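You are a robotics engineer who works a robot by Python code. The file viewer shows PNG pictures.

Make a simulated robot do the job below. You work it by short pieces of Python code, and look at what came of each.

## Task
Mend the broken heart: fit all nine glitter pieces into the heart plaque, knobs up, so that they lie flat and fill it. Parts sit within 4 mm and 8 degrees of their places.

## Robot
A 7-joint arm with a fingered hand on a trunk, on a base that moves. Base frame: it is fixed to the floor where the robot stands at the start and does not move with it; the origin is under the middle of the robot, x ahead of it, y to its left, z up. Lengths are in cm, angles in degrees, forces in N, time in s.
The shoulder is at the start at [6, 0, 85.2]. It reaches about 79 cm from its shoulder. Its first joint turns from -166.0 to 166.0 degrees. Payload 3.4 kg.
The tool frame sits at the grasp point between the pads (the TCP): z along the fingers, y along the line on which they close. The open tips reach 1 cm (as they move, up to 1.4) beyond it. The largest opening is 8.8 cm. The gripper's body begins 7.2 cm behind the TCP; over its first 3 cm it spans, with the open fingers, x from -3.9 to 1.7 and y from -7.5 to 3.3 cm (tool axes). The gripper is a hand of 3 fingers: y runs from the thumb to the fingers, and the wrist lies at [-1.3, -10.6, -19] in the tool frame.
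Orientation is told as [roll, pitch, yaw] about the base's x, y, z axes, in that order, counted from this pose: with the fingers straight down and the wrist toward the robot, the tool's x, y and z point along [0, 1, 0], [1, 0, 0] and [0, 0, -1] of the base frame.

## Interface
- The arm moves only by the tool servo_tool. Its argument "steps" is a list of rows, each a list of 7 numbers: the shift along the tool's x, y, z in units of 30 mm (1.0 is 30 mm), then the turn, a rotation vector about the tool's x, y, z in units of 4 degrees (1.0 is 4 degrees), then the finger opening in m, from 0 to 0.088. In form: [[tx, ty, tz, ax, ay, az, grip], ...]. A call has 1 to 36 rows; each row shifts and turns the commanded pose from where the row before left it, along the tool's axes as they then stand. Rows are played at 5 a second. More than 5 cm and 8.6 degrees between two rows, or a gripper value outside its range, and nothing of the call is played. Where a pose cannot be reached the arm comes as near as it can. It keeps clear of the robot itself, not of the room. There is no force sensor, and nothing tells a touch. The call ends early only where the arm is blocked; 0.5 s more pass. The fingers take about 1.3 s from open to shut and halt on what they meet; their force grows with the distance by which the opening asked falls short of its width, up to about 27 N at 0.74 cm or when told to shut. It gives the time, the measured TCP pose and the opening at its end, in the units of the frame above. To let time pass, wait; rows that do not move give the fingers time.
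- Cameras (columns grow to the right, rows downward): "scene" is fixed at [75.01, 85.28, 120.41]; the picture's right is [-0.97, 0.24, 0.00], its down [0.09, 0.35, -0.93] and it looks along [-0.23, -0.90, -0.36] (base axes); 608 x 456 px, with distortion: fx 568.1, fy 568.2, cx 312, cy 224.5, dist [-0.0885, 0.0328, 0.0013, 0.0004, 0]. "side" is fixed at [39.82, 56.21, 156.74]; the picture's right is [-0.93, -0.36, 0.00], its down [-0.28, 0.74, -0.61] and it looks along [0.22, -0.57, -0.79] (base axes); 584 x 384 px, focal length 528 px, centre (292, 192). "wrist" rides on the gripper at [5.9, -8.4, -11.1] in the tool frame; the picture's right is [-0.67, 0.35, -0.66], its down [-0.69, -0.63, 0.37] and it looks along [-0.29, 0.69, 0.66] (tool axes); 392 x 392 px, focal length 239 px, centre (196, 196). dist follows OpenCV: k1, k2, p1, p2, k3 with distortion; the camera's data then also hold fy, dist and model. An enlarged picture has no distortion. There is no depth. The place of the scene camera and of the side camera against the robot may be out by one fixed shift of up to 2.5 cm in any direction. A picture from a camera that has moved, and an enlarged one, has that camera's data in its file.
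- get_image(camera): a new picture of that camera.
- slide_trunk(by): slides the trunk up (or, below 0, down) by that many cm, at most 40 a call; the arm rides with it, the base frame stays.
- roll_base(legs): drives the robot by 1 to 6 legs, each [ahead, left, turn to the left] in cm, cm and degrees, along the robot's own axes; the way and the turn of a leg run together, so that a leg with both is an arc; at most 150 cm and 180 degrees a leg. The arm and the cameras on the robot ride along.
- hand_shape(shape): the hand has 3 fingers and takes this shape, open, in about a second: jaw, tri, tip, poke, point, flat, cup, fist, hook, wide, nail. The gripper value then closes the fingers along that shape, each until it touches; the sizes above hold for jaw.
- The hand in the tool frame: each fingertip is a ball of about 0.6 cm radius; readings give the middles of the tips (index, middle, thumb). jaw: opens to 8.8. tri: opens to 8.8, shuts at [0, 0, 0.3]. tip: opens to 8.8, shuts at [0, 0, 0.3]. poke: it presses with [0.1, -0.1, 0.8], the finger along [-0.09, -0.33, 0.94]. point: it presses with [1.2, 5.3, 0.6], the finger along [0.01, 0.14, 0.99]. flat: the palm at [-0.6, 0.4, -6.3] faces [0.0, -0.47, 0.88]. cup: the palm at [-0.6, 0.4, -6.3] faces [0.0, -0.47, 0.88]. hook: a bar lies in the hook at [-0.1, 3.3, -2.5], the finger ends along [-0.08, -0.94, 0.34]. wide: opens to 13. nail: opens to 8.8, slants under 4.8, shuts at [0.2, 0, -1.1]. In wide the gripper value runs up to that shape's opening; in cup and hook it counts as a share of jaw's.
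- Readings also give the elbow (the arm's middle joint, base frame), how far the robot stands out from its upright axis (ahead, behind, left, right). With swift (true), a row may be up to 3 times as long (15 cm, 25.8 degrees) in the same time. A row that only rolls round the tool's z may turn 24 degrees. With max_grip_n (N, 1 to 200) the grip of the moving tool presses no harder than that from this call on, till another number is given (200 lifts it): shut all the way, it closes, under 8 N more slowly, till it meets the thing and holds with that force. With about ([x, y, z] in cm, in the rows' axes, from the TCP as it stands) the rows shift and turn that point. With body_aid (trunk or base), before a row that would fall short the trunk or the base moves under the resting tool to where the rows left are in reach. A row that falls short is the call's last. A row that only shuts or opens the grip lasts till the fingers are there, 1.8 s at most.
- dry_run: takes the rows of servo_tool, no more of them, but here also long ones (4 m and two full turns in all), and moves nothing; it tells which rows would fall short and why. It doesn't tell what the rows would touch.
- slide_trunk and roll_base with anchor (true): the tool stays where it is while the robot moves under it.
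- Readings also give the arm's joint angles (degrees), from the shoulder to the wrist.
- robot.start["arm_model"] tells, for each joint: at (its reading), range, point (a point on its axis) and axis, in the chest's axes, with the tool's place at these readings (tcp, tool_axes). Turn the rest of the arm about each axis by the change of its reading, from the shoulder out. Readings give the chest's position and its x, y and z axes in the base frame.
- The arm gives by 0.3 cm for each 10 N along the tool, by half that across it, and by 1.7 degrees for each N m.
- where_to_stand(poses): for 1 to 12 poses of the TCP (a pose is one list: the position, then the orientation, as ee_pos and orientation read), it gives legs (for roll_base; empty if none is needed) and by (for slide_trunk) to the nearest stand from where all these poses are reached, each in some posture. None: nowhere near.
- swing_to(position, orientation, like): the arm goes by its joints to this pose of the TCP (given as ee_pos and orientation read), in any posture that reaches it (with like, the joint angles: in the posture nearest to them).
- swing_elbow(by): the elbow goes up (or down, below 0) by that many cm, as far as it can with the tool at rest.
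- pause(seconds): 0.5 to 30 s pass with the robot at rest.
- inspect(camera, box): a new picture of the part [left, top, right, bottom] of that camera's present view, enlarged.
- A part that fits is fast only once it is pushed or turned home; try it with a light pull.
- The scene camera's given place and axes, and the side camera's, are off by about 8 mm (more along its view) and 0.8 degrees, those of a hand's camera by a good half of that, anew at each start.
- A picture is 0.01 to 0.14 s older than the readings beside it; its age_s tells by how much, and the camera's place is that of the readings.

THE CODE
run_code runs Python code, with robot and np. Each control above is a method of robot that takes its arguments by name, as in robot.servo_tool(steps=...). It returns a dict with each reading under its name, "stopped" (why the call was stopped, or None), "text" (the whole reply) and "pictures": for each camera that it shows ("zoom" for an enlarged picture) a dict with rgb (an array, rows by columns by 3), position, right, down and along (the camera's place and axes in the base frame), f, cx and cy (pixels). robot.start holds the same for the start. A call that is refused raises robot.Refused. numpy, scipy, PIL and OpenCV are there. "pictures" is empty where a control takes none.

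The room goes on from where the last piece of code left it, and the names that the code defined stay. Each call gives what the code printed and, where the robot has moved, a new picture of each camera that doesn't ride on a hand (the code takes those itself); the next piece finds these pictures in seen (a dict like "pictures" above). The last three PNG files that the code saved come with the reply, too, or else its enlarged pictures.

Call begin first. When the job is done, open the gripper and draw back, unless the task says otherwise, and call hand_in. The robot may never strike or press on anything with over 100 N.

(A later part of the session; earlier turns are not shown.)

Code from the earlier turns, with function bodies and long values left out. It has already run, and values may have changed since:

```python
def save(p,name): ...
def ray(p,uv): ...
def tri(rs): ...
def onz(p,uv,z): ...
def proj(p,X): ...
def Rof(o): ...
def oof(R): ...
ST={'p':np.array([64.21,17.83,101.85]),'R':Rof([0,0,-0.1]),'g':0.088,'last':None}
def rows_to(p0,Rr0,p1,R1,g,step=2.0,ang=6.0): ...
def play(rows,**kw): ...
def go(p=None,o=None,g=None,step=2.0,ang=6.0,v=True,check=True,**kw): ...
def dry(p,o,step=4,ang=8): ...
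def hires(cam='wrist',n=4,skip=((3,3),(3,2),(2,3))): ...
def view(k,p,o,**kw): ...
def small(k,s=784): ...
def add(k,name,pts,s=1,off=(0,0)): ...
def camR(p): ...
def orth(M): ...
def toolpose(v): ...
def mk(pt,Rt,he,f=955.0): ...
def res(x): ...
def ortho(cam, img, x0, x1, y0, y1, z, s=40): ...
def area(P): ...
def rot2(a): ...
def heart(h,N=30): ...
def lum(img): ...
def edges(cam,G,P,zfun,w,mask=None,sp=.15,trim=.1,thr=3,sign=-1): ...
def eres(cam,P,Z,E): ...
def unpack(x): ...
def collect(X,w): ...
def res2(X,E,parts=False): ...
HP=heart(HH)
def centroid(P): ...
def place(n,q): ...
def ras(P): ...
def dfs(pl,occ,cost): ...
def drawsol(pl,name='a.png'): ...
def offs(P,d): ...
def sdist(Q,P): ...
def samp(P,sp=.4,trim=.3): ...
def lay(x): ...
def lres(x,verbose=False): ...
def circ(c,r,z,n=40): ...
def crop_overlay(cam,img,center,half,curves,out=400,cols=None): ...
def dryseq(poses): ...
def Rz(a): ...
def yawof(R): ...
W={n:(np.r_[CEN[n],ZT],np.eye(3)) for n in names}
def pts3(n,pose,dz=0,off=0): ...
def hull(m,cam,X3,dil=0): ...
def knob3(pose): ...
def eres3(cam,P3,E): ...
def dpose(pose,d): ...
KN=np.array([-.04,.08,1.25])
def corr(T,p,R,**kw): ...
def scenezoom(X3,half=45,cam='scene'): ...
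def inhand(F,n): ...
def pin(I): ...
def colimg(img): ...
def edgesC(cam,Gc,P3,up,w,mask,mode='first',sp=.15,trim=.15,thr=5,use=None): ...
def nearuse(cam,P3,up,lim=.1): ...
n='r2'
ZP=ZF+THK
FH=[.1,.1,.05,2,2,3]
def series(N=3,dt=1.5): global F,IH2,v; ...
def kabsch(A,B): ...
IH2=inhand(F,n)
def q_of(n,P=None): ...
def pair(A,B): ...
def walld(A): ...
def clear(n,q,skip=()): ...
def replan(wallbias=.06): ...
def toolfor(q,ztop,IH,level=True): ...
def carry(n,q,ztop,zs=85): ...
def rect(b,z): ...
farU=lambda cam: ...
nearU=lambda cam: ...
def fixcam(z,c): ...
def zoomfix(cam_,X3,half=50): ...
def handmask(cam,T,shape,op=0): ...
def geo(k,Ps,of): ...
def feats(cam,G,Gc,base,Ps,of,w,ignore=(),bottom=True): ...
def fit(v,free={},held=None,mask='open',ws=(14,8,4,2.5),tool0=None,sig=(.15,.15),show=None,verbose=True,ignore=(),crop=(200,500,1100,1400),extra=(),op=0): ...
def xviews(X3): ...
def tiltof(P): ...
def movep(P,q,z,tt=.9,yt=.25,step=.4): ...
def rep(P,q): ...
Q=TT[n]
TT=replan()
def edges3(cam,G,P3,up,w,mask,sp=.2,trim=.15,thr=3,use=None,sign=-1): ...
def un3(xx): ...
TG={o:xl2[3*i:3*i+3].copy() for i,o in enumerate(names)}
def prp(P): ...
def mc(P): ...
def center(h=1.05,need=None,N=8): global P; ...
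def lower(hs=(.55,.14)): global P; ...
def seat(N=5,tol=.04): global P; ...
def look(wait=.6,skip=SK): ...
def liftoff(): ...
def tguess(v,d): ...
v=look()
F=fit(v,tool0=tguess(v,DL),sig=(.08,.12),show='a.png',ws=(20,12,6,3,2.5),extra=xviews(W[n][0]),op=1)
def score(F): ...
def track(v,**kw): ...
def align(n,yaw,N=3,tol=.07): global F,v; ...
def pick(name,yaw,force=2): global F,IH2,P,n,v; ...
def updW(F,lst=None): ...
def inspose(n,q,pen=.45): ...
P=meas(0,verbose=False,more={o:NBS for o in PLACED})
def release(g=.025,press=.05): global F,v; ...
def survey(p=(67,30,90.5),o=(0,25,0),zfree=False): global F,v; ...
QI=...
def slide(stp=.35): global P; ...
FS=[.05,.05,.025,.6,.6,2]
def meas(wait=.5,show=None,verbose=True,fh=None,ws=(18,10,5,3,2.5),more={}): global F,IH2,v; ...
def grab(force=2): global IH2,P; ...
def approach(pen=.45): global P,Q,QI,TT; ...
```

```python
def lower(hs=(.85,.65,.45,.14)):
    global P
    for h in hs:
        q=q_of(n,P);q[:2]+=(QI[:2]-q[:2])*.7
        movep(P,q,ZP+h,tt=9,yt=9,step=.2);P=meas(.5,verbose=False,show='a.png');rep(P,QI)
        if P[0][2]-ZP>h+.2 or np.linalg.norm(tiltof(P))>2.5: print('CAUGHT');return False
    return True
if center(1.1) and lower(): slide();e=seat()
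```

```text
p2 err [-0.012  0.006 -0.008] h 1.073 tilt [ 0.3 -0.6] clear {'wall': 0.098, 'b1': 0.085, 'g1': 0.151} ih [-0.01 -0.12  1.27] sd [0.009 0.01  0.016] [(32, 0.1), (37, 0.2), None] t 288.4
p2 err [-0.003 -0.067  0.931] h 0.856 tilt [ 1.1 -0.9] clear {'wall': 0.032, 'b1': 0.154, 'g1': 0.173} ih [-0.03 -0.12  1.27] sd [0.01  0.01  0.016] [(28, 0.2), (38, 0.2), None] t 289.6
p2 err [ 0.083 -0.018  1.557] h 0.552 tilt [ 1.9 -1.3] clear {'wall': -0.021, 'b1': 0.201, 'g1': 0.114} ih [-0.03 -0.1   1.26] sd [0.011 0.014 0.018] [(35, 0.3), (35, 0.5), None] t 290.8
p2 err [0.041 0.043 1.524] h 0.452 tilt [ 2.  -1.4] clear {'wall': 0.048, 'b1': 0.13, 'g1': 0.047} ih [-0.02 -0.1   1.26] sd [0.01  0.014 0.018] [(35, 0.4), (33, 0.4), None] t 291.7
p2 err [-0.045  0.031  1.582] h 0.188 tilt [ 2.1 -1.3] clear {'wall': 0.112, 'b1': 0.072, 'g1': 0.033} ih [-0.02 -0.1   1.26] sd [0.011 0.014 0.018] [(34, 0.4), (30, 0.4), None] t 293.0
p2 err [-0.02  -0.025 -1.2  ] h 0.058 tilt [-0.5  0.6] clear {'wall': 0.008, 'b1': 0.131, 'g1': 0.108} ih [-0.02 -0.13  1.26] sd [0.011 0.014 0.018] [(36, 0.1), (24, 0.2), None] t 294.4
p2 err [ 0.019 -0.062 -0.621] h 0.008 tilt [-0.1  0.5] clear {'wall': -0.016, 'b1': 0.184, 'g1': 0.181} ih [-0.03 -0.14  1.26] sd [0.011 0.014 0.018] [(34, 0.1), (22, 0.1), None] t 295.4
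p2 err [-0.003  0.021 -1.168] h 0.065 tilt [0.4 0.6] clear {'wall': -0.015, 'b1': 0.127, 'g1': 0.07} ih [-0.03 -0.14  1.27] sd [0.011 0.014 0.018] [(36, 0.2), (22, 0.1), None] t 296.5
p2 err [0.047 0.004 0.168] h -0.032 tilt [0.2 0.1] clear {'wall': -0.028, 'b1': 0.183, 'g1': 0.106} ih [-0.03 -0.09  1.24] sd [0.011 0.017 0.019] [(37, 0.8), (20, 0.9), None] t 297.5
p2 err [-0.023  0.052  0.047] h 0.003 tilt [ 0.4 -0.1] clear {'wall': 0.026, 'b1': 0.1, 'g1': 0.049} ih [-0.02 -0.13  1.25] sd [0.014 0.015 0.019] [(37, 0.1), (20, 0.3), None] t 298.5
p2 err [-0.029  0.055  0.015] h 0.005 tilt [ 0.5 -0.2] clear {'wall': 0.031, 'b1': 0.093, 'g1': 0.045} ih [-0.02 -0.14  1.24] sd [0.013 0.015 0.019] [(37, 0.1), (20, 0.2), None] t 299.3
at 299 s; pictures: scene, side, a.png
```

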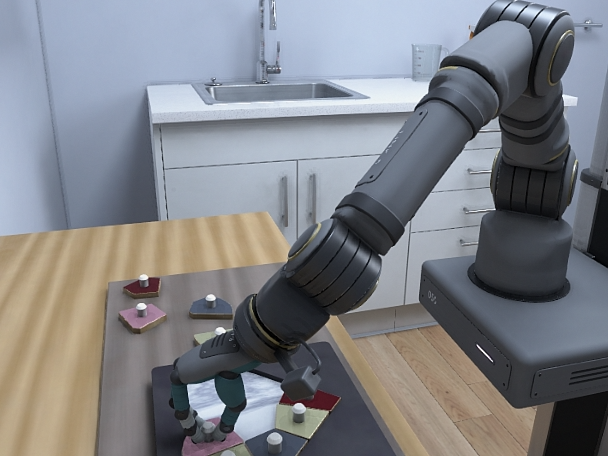

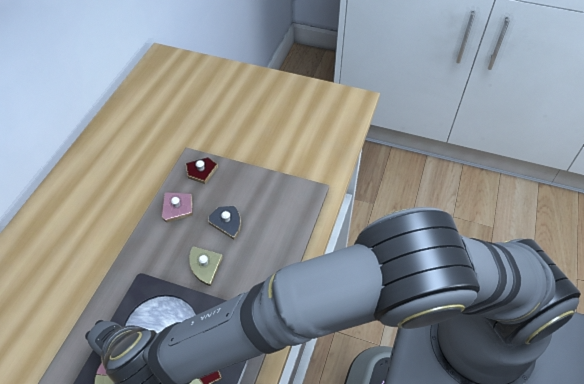

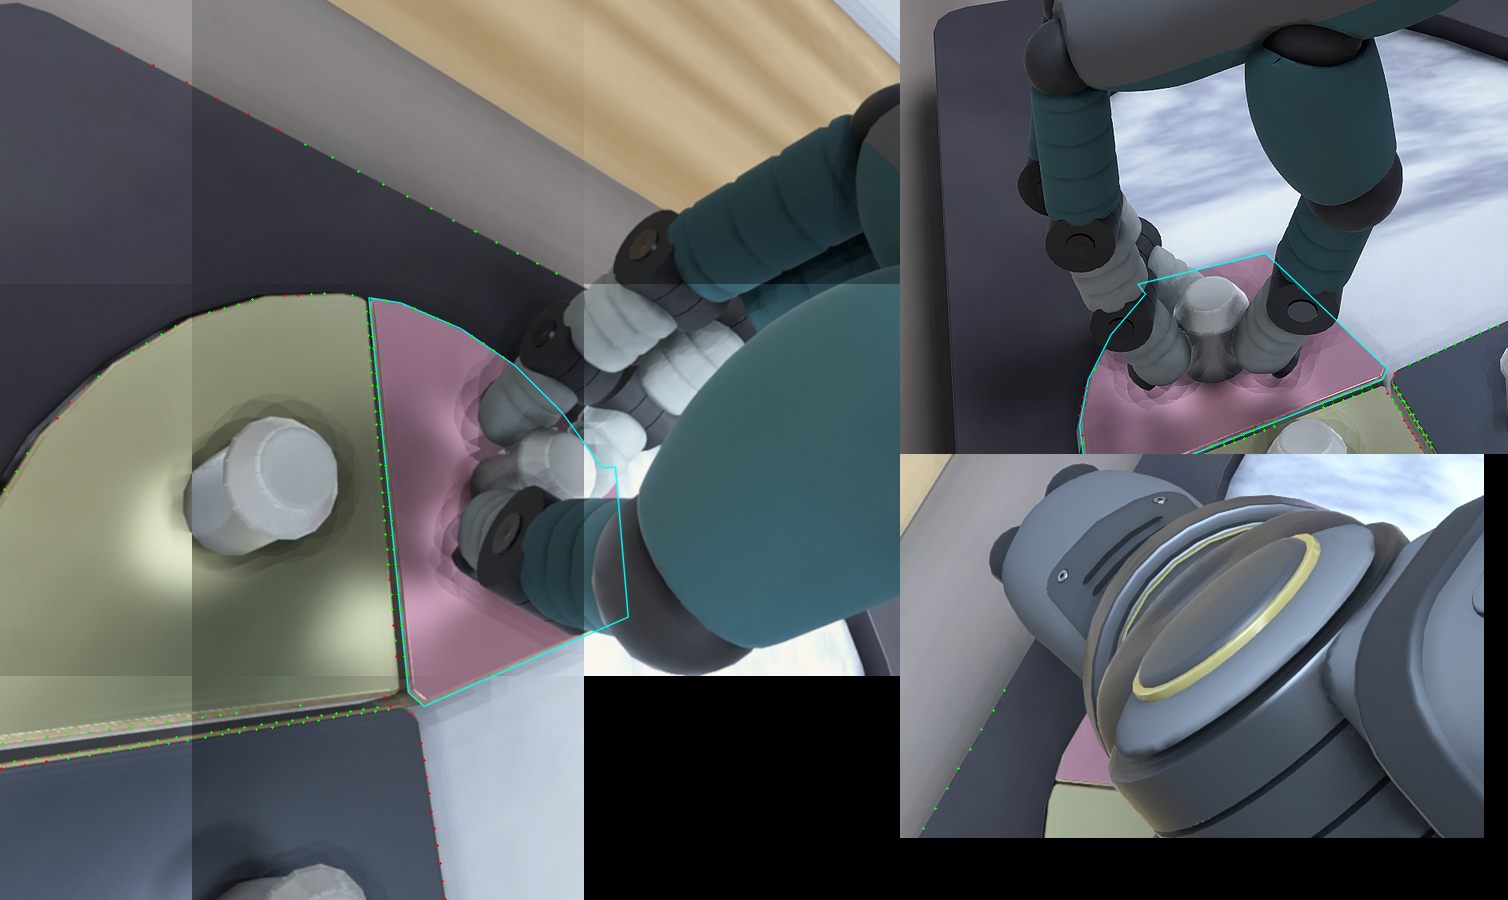

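```python
release();liftoff();survey()
```

```text
open 3.03 [[0.8, 1.77, 0.28], [-0.8, 1.79, 0.23], [0.01, -2.62, 0.15]]
p2 err [-0.117 -0.017 -0.1  ] h 0.009 tilt [ 0.2 -0. ] clear {'wall': 0.128, 'b1': 0.053, 'g1': 0.099} ih [-0.02 -0.14  1.24] sd [0.008 0.016 0.016] [(41, 0.1), (26, 0.3), None] t 302.2
r2:86/0.2 r2c:83/0.1 b1:84/0.1 b1c:82/0.2 g1:74/0.1 p2:73/0.1 g3:74/0.4 Hf:41/0.1 Pt:81/0.1
    p2 moved [ 0.012 -0.019 -0.006]
r2 [-0.08 -0.03 -0.03] h -0.00 [-0.  0.] {'wall': -0.016, 'g3': 0.011}
g3 [-0.05 -0.04  1.93] h -0.00 [0. 0.] {'wall': -0.025, 'r2': 0.011, 'b1': 0.102}
b1 [-0.06  0.01  0.42] h 0.00 [0. 0.] {'wall': -0.038, 'g3': 0.102, 'g1': 0.115, 'p2': 0.074}
g1 [-0.03  0.   -0.17] h 0.00 [0. 0.] {'wall': 0.032, 'b1': 0.115, 'p2': 0.121}
p2 [-0.11 -0.05  0.02] h -0.00 [-0.  0.] {'wall': 0.107, 'b1': 0.074, 'g1': 0.121}
at 308 s; pictures: scene, side, a.png, s.png
```

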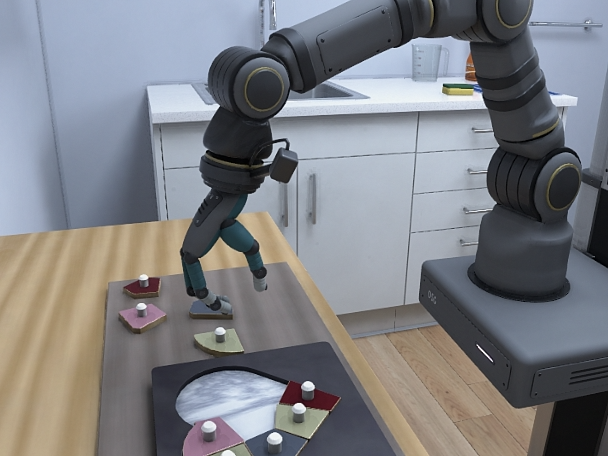

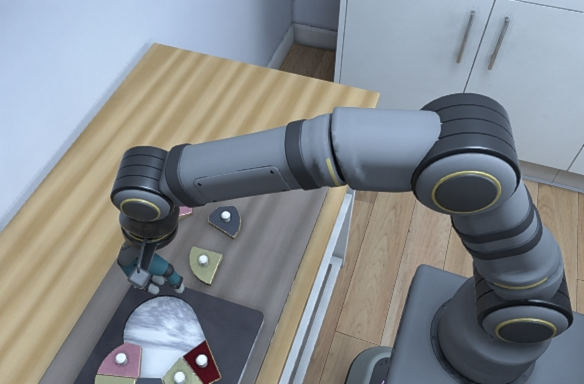

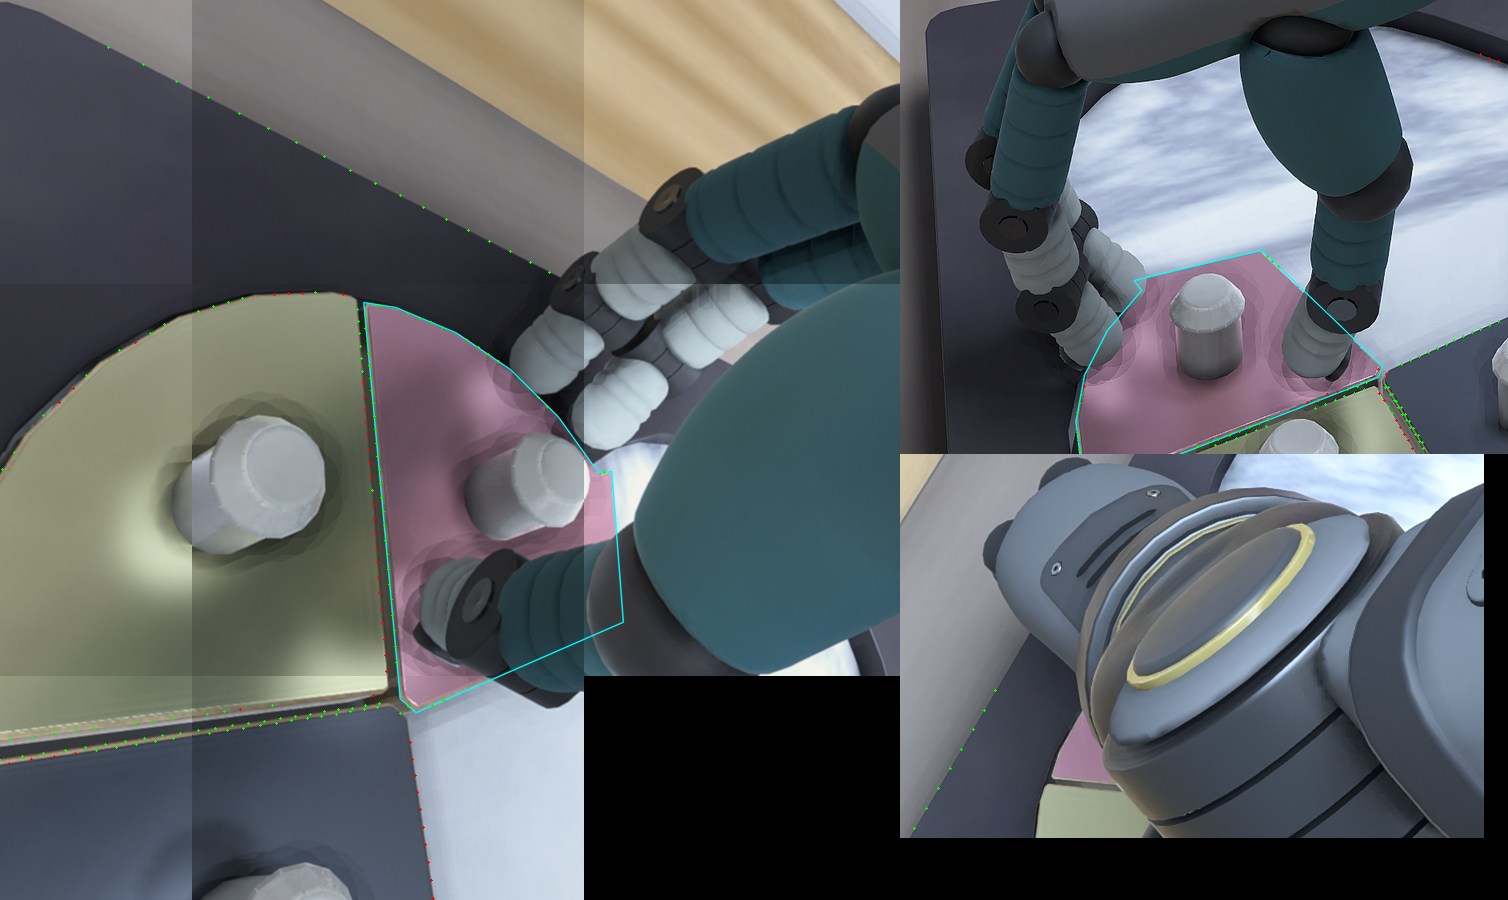

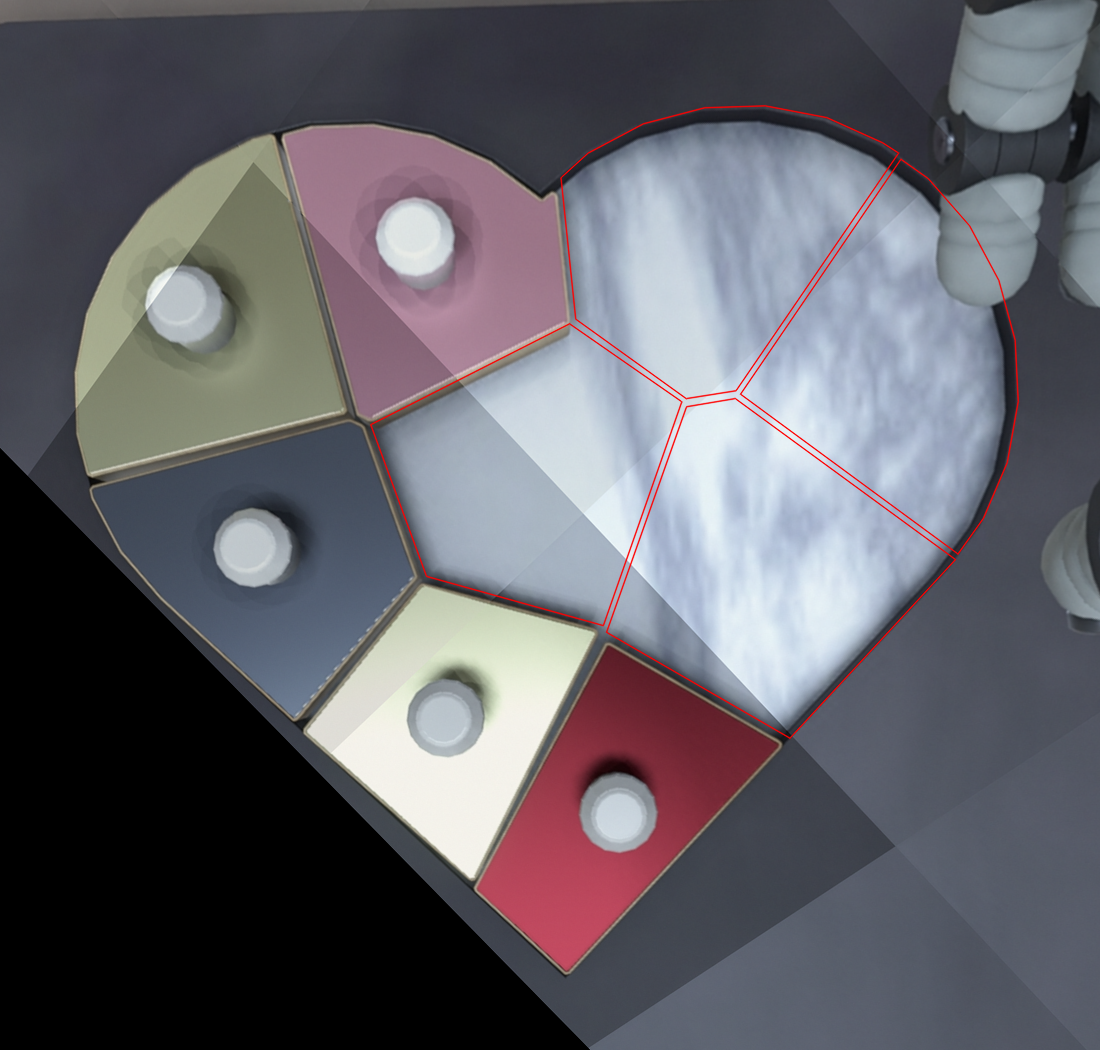

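```python
def peek(lst,show=None,op=1):
    global v,F
    v=look(.5);F=track(v,free={k:[.05,.05,.004,.1,.1,1] for k in lst},mask='open',extra=xviews(W[lst[0]][0]),op=op,verbose=False,show=show,ws=(16,9,5,3,2.5))
    for k in lst: Pn=F['P'][k];W[k]=(np.r_[Pn[0][:2],ZP],Rz(yawof(Pn[1])))
def nudge(name,ang,dist,side='thumb',maxtravel=1.1):
    """push the knob by dist along ang"""
    global n
    n=name;yaw=ang if side=='thumb' else (ang+360)%360-180;Rd=Rof([0,0,yaw]);u=np.r_[rot2(ang)@[1,0],0]
    y0=-.45 if side=='thumb' else .7
    p=W[n][0]-Rd@[0,y0,1.35]
    go([*p[:2],max(85,ST['p'][2]-3)],[0,0,yaw],g=.03,v=False);go([*p[:2],83.2],step=1.2,v=False)
    peek([n]);q0=q_of(n);corr(F['T'],p,Rd,step=.6,v=False);peek([n]);print(F['T'][1].T@(W[n][0]-F['T'][0]),ST['last']['fingertips'],(q_of(n)-q0).round(3))
    trav=0;last=0;stall=0
    while trav<maxtravel:
        mv=(q_of(n)-q0)[:2]@u[:2]
        if mv>=dist-.015: break
        s=.12 if mv<.02 else min(.08,dist-mv+.02)
        e=F['T'][1].T@(W[n][0]-F['T'][0]);lat=Rd[:,0]*e[0]*.6
        go(ST['p']+u*s+lat,step=.1,v=False);trav+=s;peek([n],show='a.png');mv2=(q_of(n)-q0)[:2]@u[:2]
        print('trav %.2f'%trav,(F['T'][1].T@(W[n][0]-F['T'][0])).round(2),(q_of(n)-q0).round(3),clear(n,q_of(n)))
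        if mv>.03 and mv2-mv<.012:
            stall+=1
            if stall>=2: break
    go(ST['p']-u*.5,step=.25,v=False);liftoff()
nudge('p2',35,.15);survey()
```

```text
[-0.021 -0.517  1.243] [[0.8, 2.15, 0.29], [-0.8, 2.1, 0.24], [-0.03, -2.11, 0.31]] [ 0.01  -0.003  0.138]
trav 0.12 [-0.08 -0.69  1.3 ] [ 0.013 -0.008  0.079] {'wall': 0.098, 'b1': 0.082, 'g1': 0.117}
trav 0.24 [-0.07 -0.72  1.25] [0.067 0.021 0.066] {'wall': 0.063, 'b1': 0.107, 'g1': 0.103}
trav 0.32 [-0.01 -0.74  1.26] [0.171 0.041 0.454] {'wall': -0.055, 'b1': 0.193, 'g1': 0.09}
r2:85/0.1 r2c:83/0.1 b1:84/0.1 b1c:82/0.2 g1:72/0.2 p2:73/0.1 g3:75/0.6 Hf:40/0.1 Pt:81/0.1
r2 [-0.08 -0.03 -0.04] h -0.00 [-0.  0.] {'wall': -0.016, 'g3': 0.015}
g3 [-0.05 -0.04  1.9 ] h -0.00 [-0.  0.] {'wall': -0.023, 'r2': 0.015, 'b1': 0.1}
b1 [-0.06  0.01  0.39] h 0.00 [0. 0.] {'wall': -0.035, 'g3': 0.1, 'g1': 0.117, 'p2': 0.187}
g1 [-0.03 -0.   -0.15] h 0.00 [0. 0.] {'wall': 0.034, 'b1': 0.117, 'p2': 0.093}
p2 [0.05 0.   0.43] h 0.00 [-0.  0.] {'wall': -0.046, 'b1': 0.187, 'g1': 0.093}
at 323 s; pictures: scene, side, a.png, s.png
```

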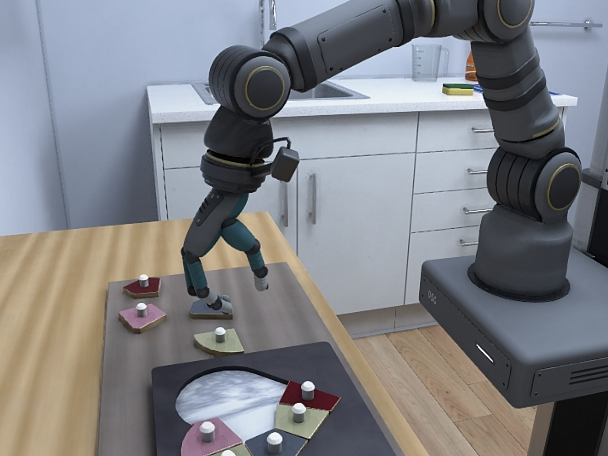

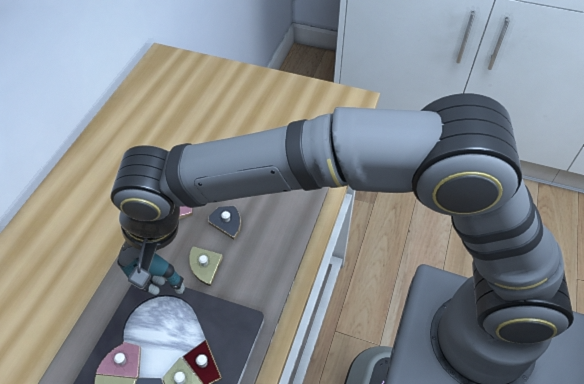

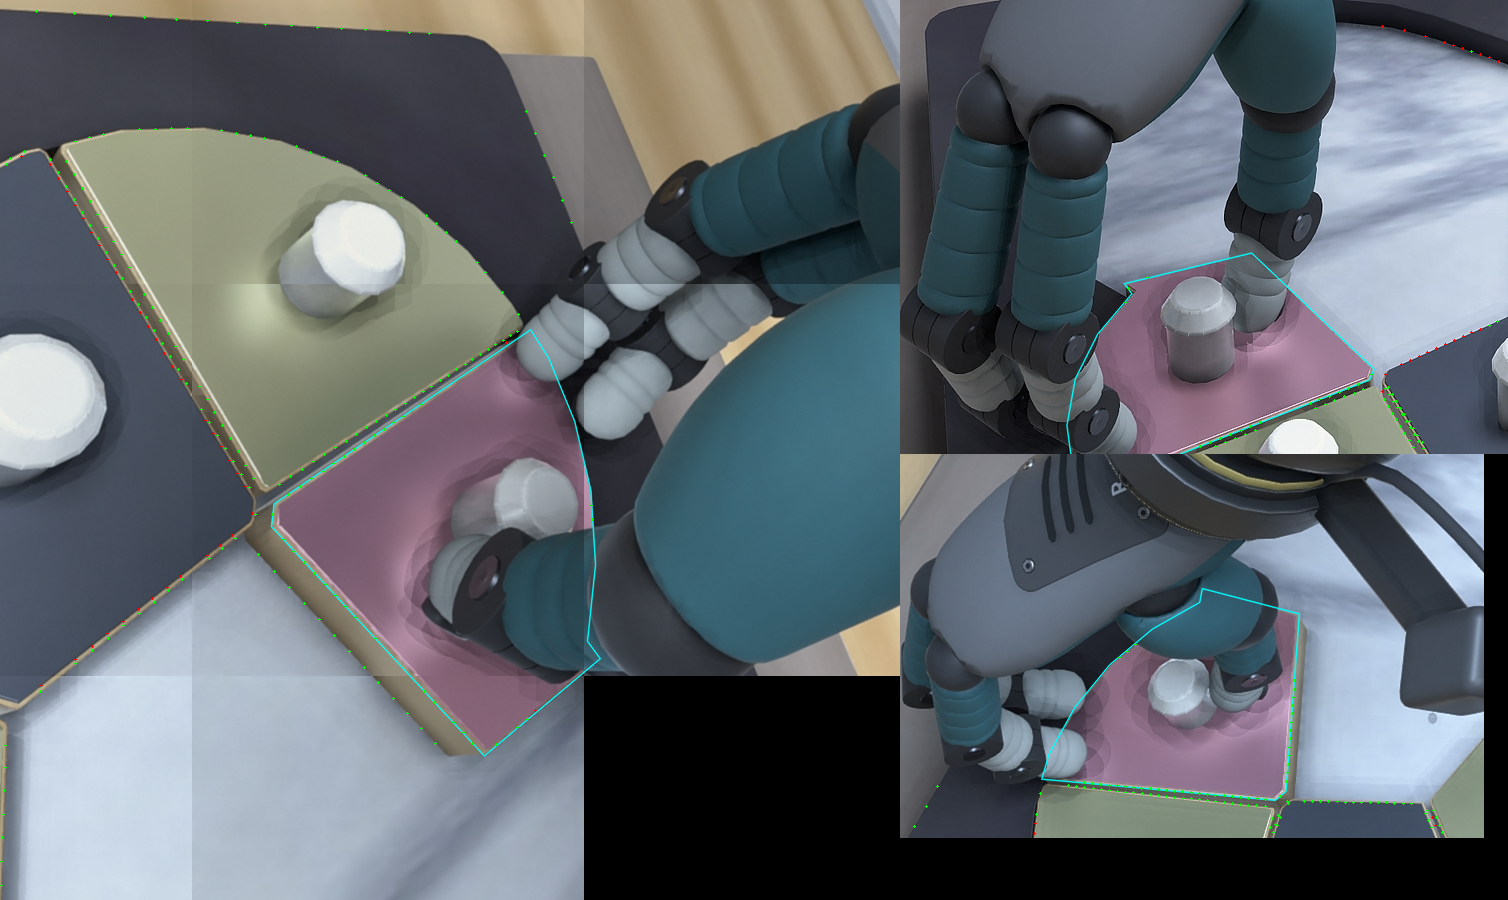

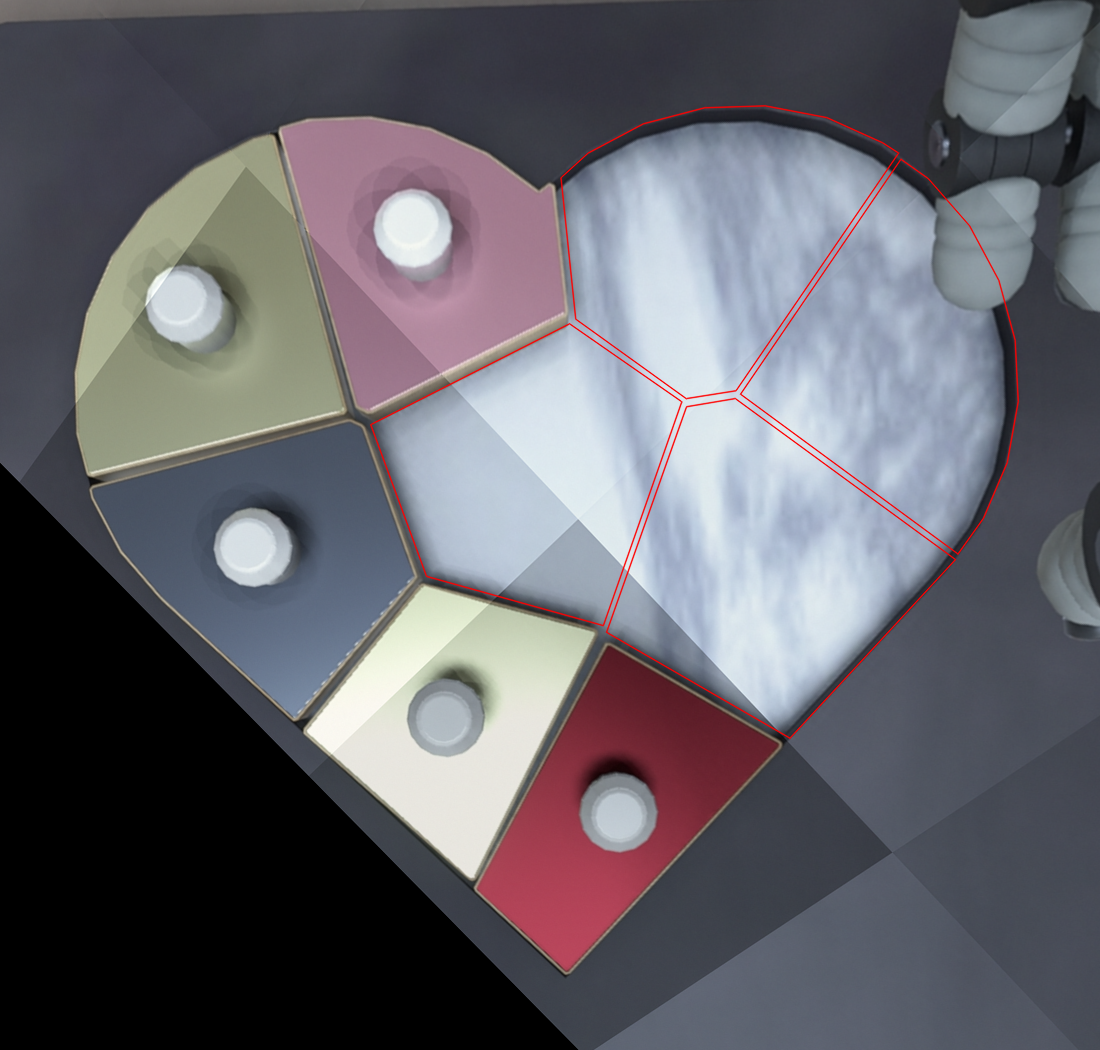

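```python
KN=np.array([-.04,.08,1.3])
def walld(A): return np.r_[-sdist(A,HP),sdist(HP[:1],A)]+.03
def approach(pen=.45):
    global TT,Q,QI,P
    TT=replan(.075);Q=TT[n];QI=inspose(n,Q,pen);print('target',(Q-TG[n]).round(2),clear(n,Q),'insert',(QI-Q).round(3),clear(n,QI))
    carry(n,QI,ZP+1.5)
    P=meas(ws=(24,14,7,3,2.5),show='a.png',fh=[.1,.1,.04,1.2,1.2,4]);rep(P,QI)
go([68,20,88],[0,0,-30],v=False)
pick('b2',-80)
if abs(IH2[0][1])<.45 and np.linalg.norm(tiltof(P))<4: approach(.3)
```

```text
hover [-0.052  0.205  0.027] [-0.002  0.007  0.    -0.02  -0.    -0.02 ] (54, 0.1)
 knob in tool [-0.069  0.071  1.331] [  0.02  -0.1  -80.45] (42, 0.3)
shut 0.38 [[0.77, 0.79, 0.42], [-0.7, 1.08, 0.41], [-0.05, -0.93, 0.29]]
  b2 [68.954  9.562 78.016] yaw -1.95 tilt [-0.5 -0.3] ih [-0.1   0.33  1.28] [(49, 0.2), (50, 0.2), (28, 0.2)] [[0.79, 0.93, 0.3], [-0.7, 1.08, 0.41], [-0.05, -0.93, 0.29]]
  b2 [68.961  9.643 78.952] yaw -3.25 tilt [-2.5 -2.8] ih [-0.05  0.3   1.28] [(34, 0.4), (35, 0.2), (29, 0.2)] [[0.79, 0.93, 0.3], [-0.7, 1.08, 0.41], [-0.05, -0.93, 0.22]]
target [ 0.01 -0.03  0.09] {'wall': 0.036, 'p2': 0.131} insert [-0.567 -0.294 -0.732] {'wall': 0.335, 'p2': 0.355}
cmd [71.603 32.144 82.178] [-2.886 -2.465 82.226] got [71.7, 32.0, 82.26] [-3.1, -2.2, 82.1] open 0.65 q [37.3, 59.1, 64.0, 85.0, -17.6, 46.8, -69.2] t 345.8
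 tool [71.783 31.766 82.358] [-3.23 -2.13 82.04] d [-0.02 -0.05  0.05] sd [0.004 0.004 0.008] [-0.1  0.5  0.6 -0.8]
     r2:62/0.7 r2c:62/0.9 r2b:12/0.1 b1:59/0.6 b1c:70/0.5 b1b:10/0.4 b2:43/0.2 b2c:46/0.7 b2b:20/0.2 g1:63/0.5 p2:36/0.1 p2b:12/0.1 g3:65/0.6 Hf:6/0.2 Hr:26/0.3 Pt:40/0.2
     b2:35/0.2 b2c:46/0.5 b2b:20/0.2 p2:14/0.2 g2:20/0.5 Hf:11/1.4 Hr:6/0.6 Pt:7/0.2
     b2:44/0.2 b2c:41/0.1 b2b:10/0.2 p2:18/0.3 Hf:12/0.9 Pt:13/0.1
   b2 [71.916 32.093 81.053] yaw 158.18 tilt [0.65 1.84] d [-0.04 -0.   -0.04 -1.46  0.93 -1.04 -0.  ] sd [0.005 0.005 0.007]
b2 err [ 0.147 -0.389 -1.227] h 1.636 tilt [0.7 1.8] clear {'wall': 0.006, 'p2': 0.737} ih [-0.01  0.29  1.32] sd [0.005 0.005 0.007] [(43, 0.2), (35, 0.2), (44, 0.2)] t 346.3
at 346 s; pictures: scene, side, a.png
```

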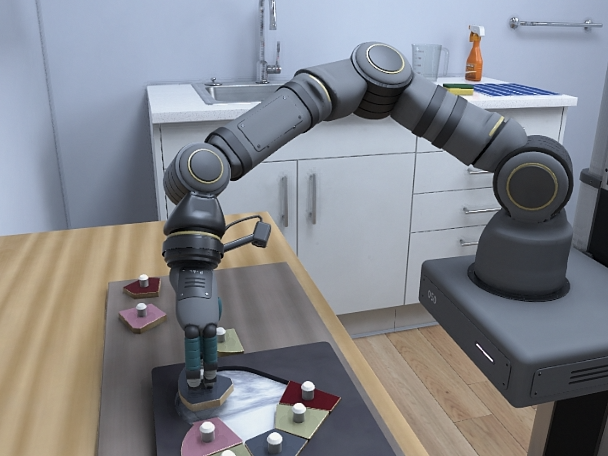

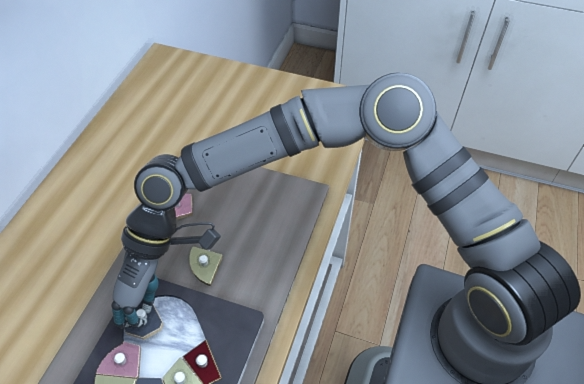

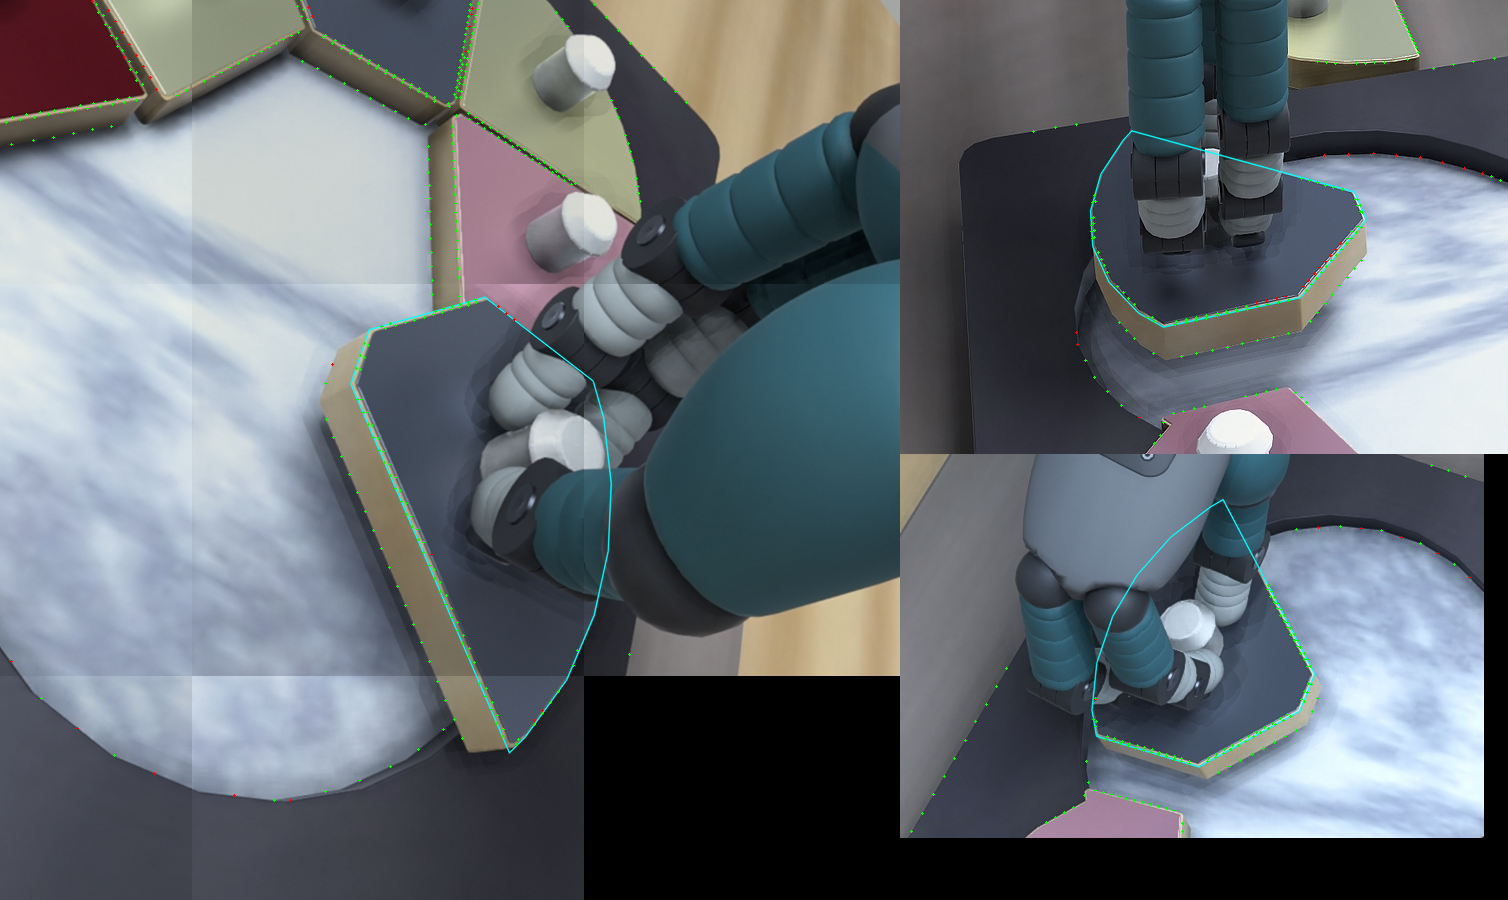

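```python
def seat(N=4,tol=.045):
    global P
    movep(P,Q,ZP+.06,step=.15,tt=1.2);P=meas(.5,verbose=False,show='a.png');e=rep(P,Q)
    for it in range(N):
        ok=np.linalg.norm(e[:2])<tol and abs(e[2])<.5
        if ok and P[0][2]-ZP<.1: break
        q=q_of(n,P)-e*[.65,.65,.7]
        movep(P,q,P[0][2]+.6*(ZP+.05-P[0][2]),step=.15,tt=1.5,yt=.45);P=meas(.5,verbose=False,show='a.png');e=rep(P,Q)
    return e
if center(1.1) and lower((.6,.14)): slide();e=seat()
```

```text
b2 err [-0.082 -0.041  0.098] h 1.049 tilt [0.1 0. ] clear {'wall': 0.368, 'p2': 0.39} ih [-0.01  0.29  1.32] sd [0.005 0.006 0.007] [(38, 0.2), (40, 0.2), (43, 0.2)] t 347.5
b2 err [0.04  0.013 0.068] h 0.538 tilt [0.  0.1] clear {'wall': 0.311, 'p2': 0.347} ih [-0.01  0.3   1.33] sd [0.004 0.006 0.007] [(41, 0.2), (36, 0.2), (43, 0.1)] t 348.8
b2 err [-0.063  0.02   0.083] h 0.140 tilt [0.1 0. ] clear {'wall': 0.393, 'p2': 0.33} ih [-0.01  0.3   1.32] sd [0.004 0.006 0.007] [(44, 0.1), (37, 0.3), (44, 0.2)] t 350.0
b2 err [-0.295 -0.169 -0.66 ] h 0.145 tilt [0. 0.] clear {'wall': 0.206, 'p2': 0.257} ih [-0.01  0.3   1.32] sd [0.004 0.006 0.007] [(48, 0.1), (38, 0.2), (43, 0.1)] t 351.4
b2 err [ 0.044 -0.006 -0.37 ] h 0.037 tilt [0.5 0.2] clear {'wall': 0.002, 'p2': 0.133} ih [0.01 0.29 1.32] sd [0.004 0.006 0.007] [(51, 0.2), (45, 0.1), (43, 0.1)] t 352.9
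at 353 s; pictures: scene, side, a.png
```

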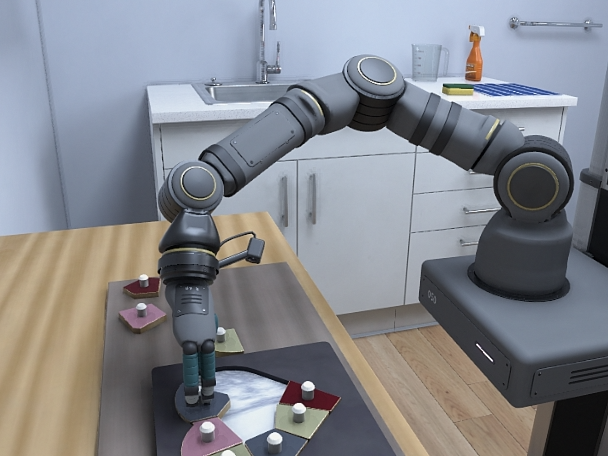

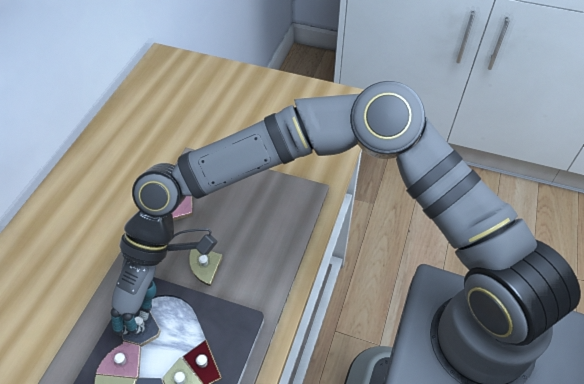

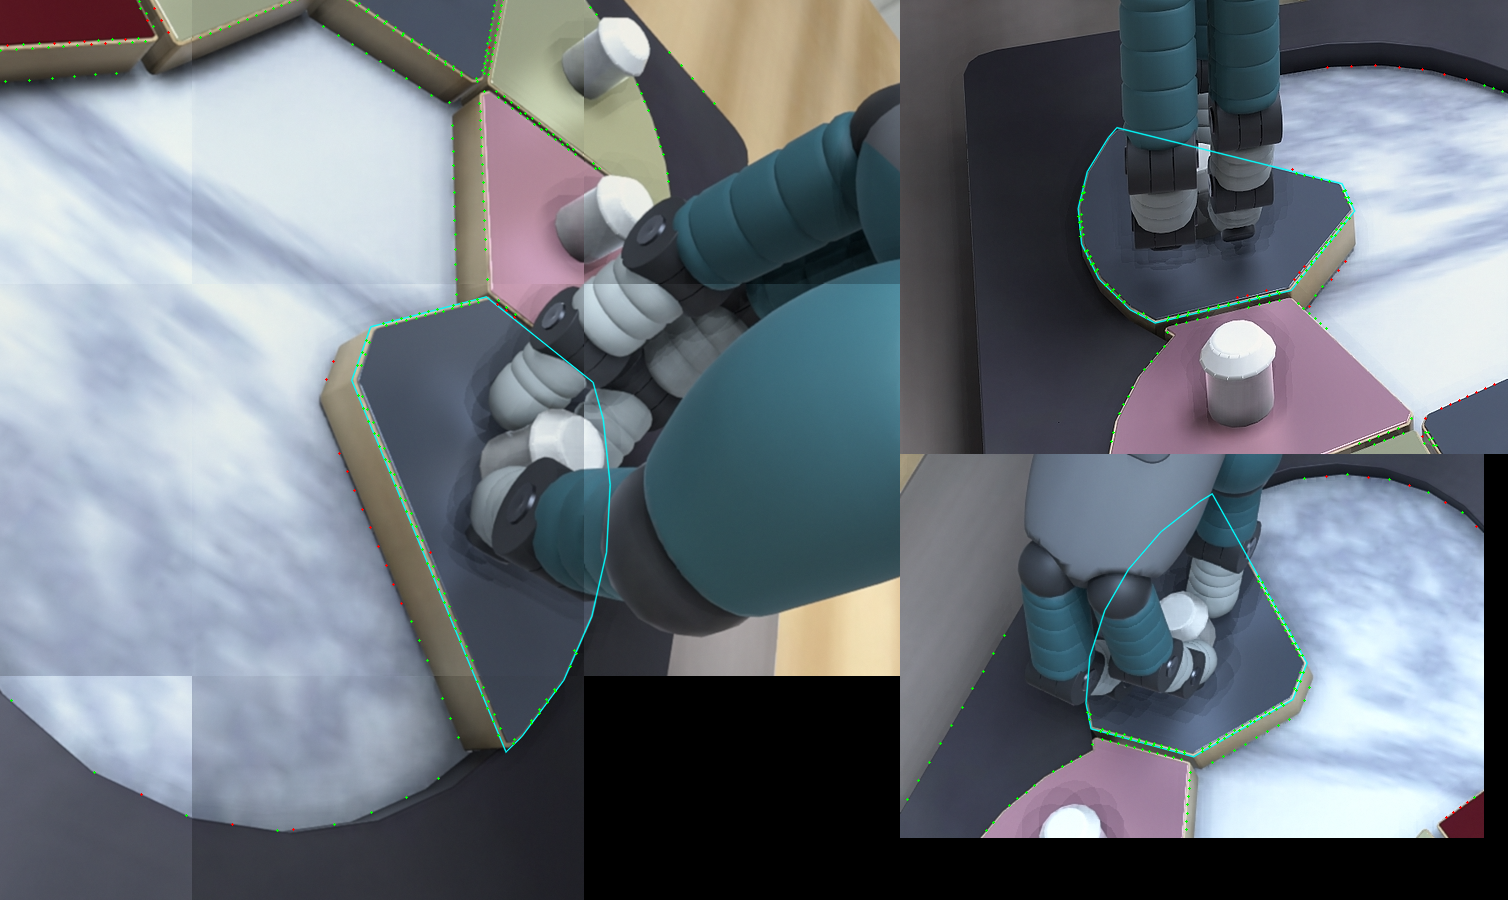

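```python
release(press=.02);liftoff();survey()
```

```text
open 2.36 [[0.68, 1.76, 0.24], [-0.7, 1.9, 0.32], [-0.04, -1.9, 0.34]]
b2 err [ 0.041 -0.012 -0.433] h -0.001 tilt [0.  0.2] clear {'wall': 0.005, 'p2': 0.136} ih [0.01 0.29 1.32] sd [0.004 0.005 0.007] [(41, 0.2), (42, 0.2), (41, 0.1)] t 355.1
r2:86/0.1 r2c:83/0.2 b1:73/0.1 b1c:78/0.1 b2:67/0.1 b2c:67/0.2 g1:73/0.1 p2:71/0.1 g3:78/0.3 Hf:27/0.1 Pt:80/0.1
r2 [-0.08 -0.02 -0.05] h -0.00 [-0.  0.] {'wall': 0.019, 'g3': 0.01}
g3 [-0.05 -0.04  1.83] h -0.00 [0. 0.] {'wall': 0.008, 'r2': 0.01, 'b1': 0.107}
b1 [-0.06  0.01  0.39] h 0.00 [0. 0.] {'wall': -0.009, 'g3': 0.107, 'g1': 0.113, 'p2': 0.186}
g1 [-0.03  0.   -0.16] h 0.00 [0. 0.] {'wall': 0.059, 'b1': 0.113, 'p2': 0.094}
p2 [0.05 0.01 0.42] h -0.00 [-0.  0.] {'wall': -0.017, 'b1': 0.186, 'g1': 0.094, 'b2': 0.131}
b2 [ 0.04 -0.03 -0.35] h -0.00 [0. 0.] {'wall': 0.013, 'p2': 0.131}
at 363 s; pictures: scene, side, a.png, s.png
```

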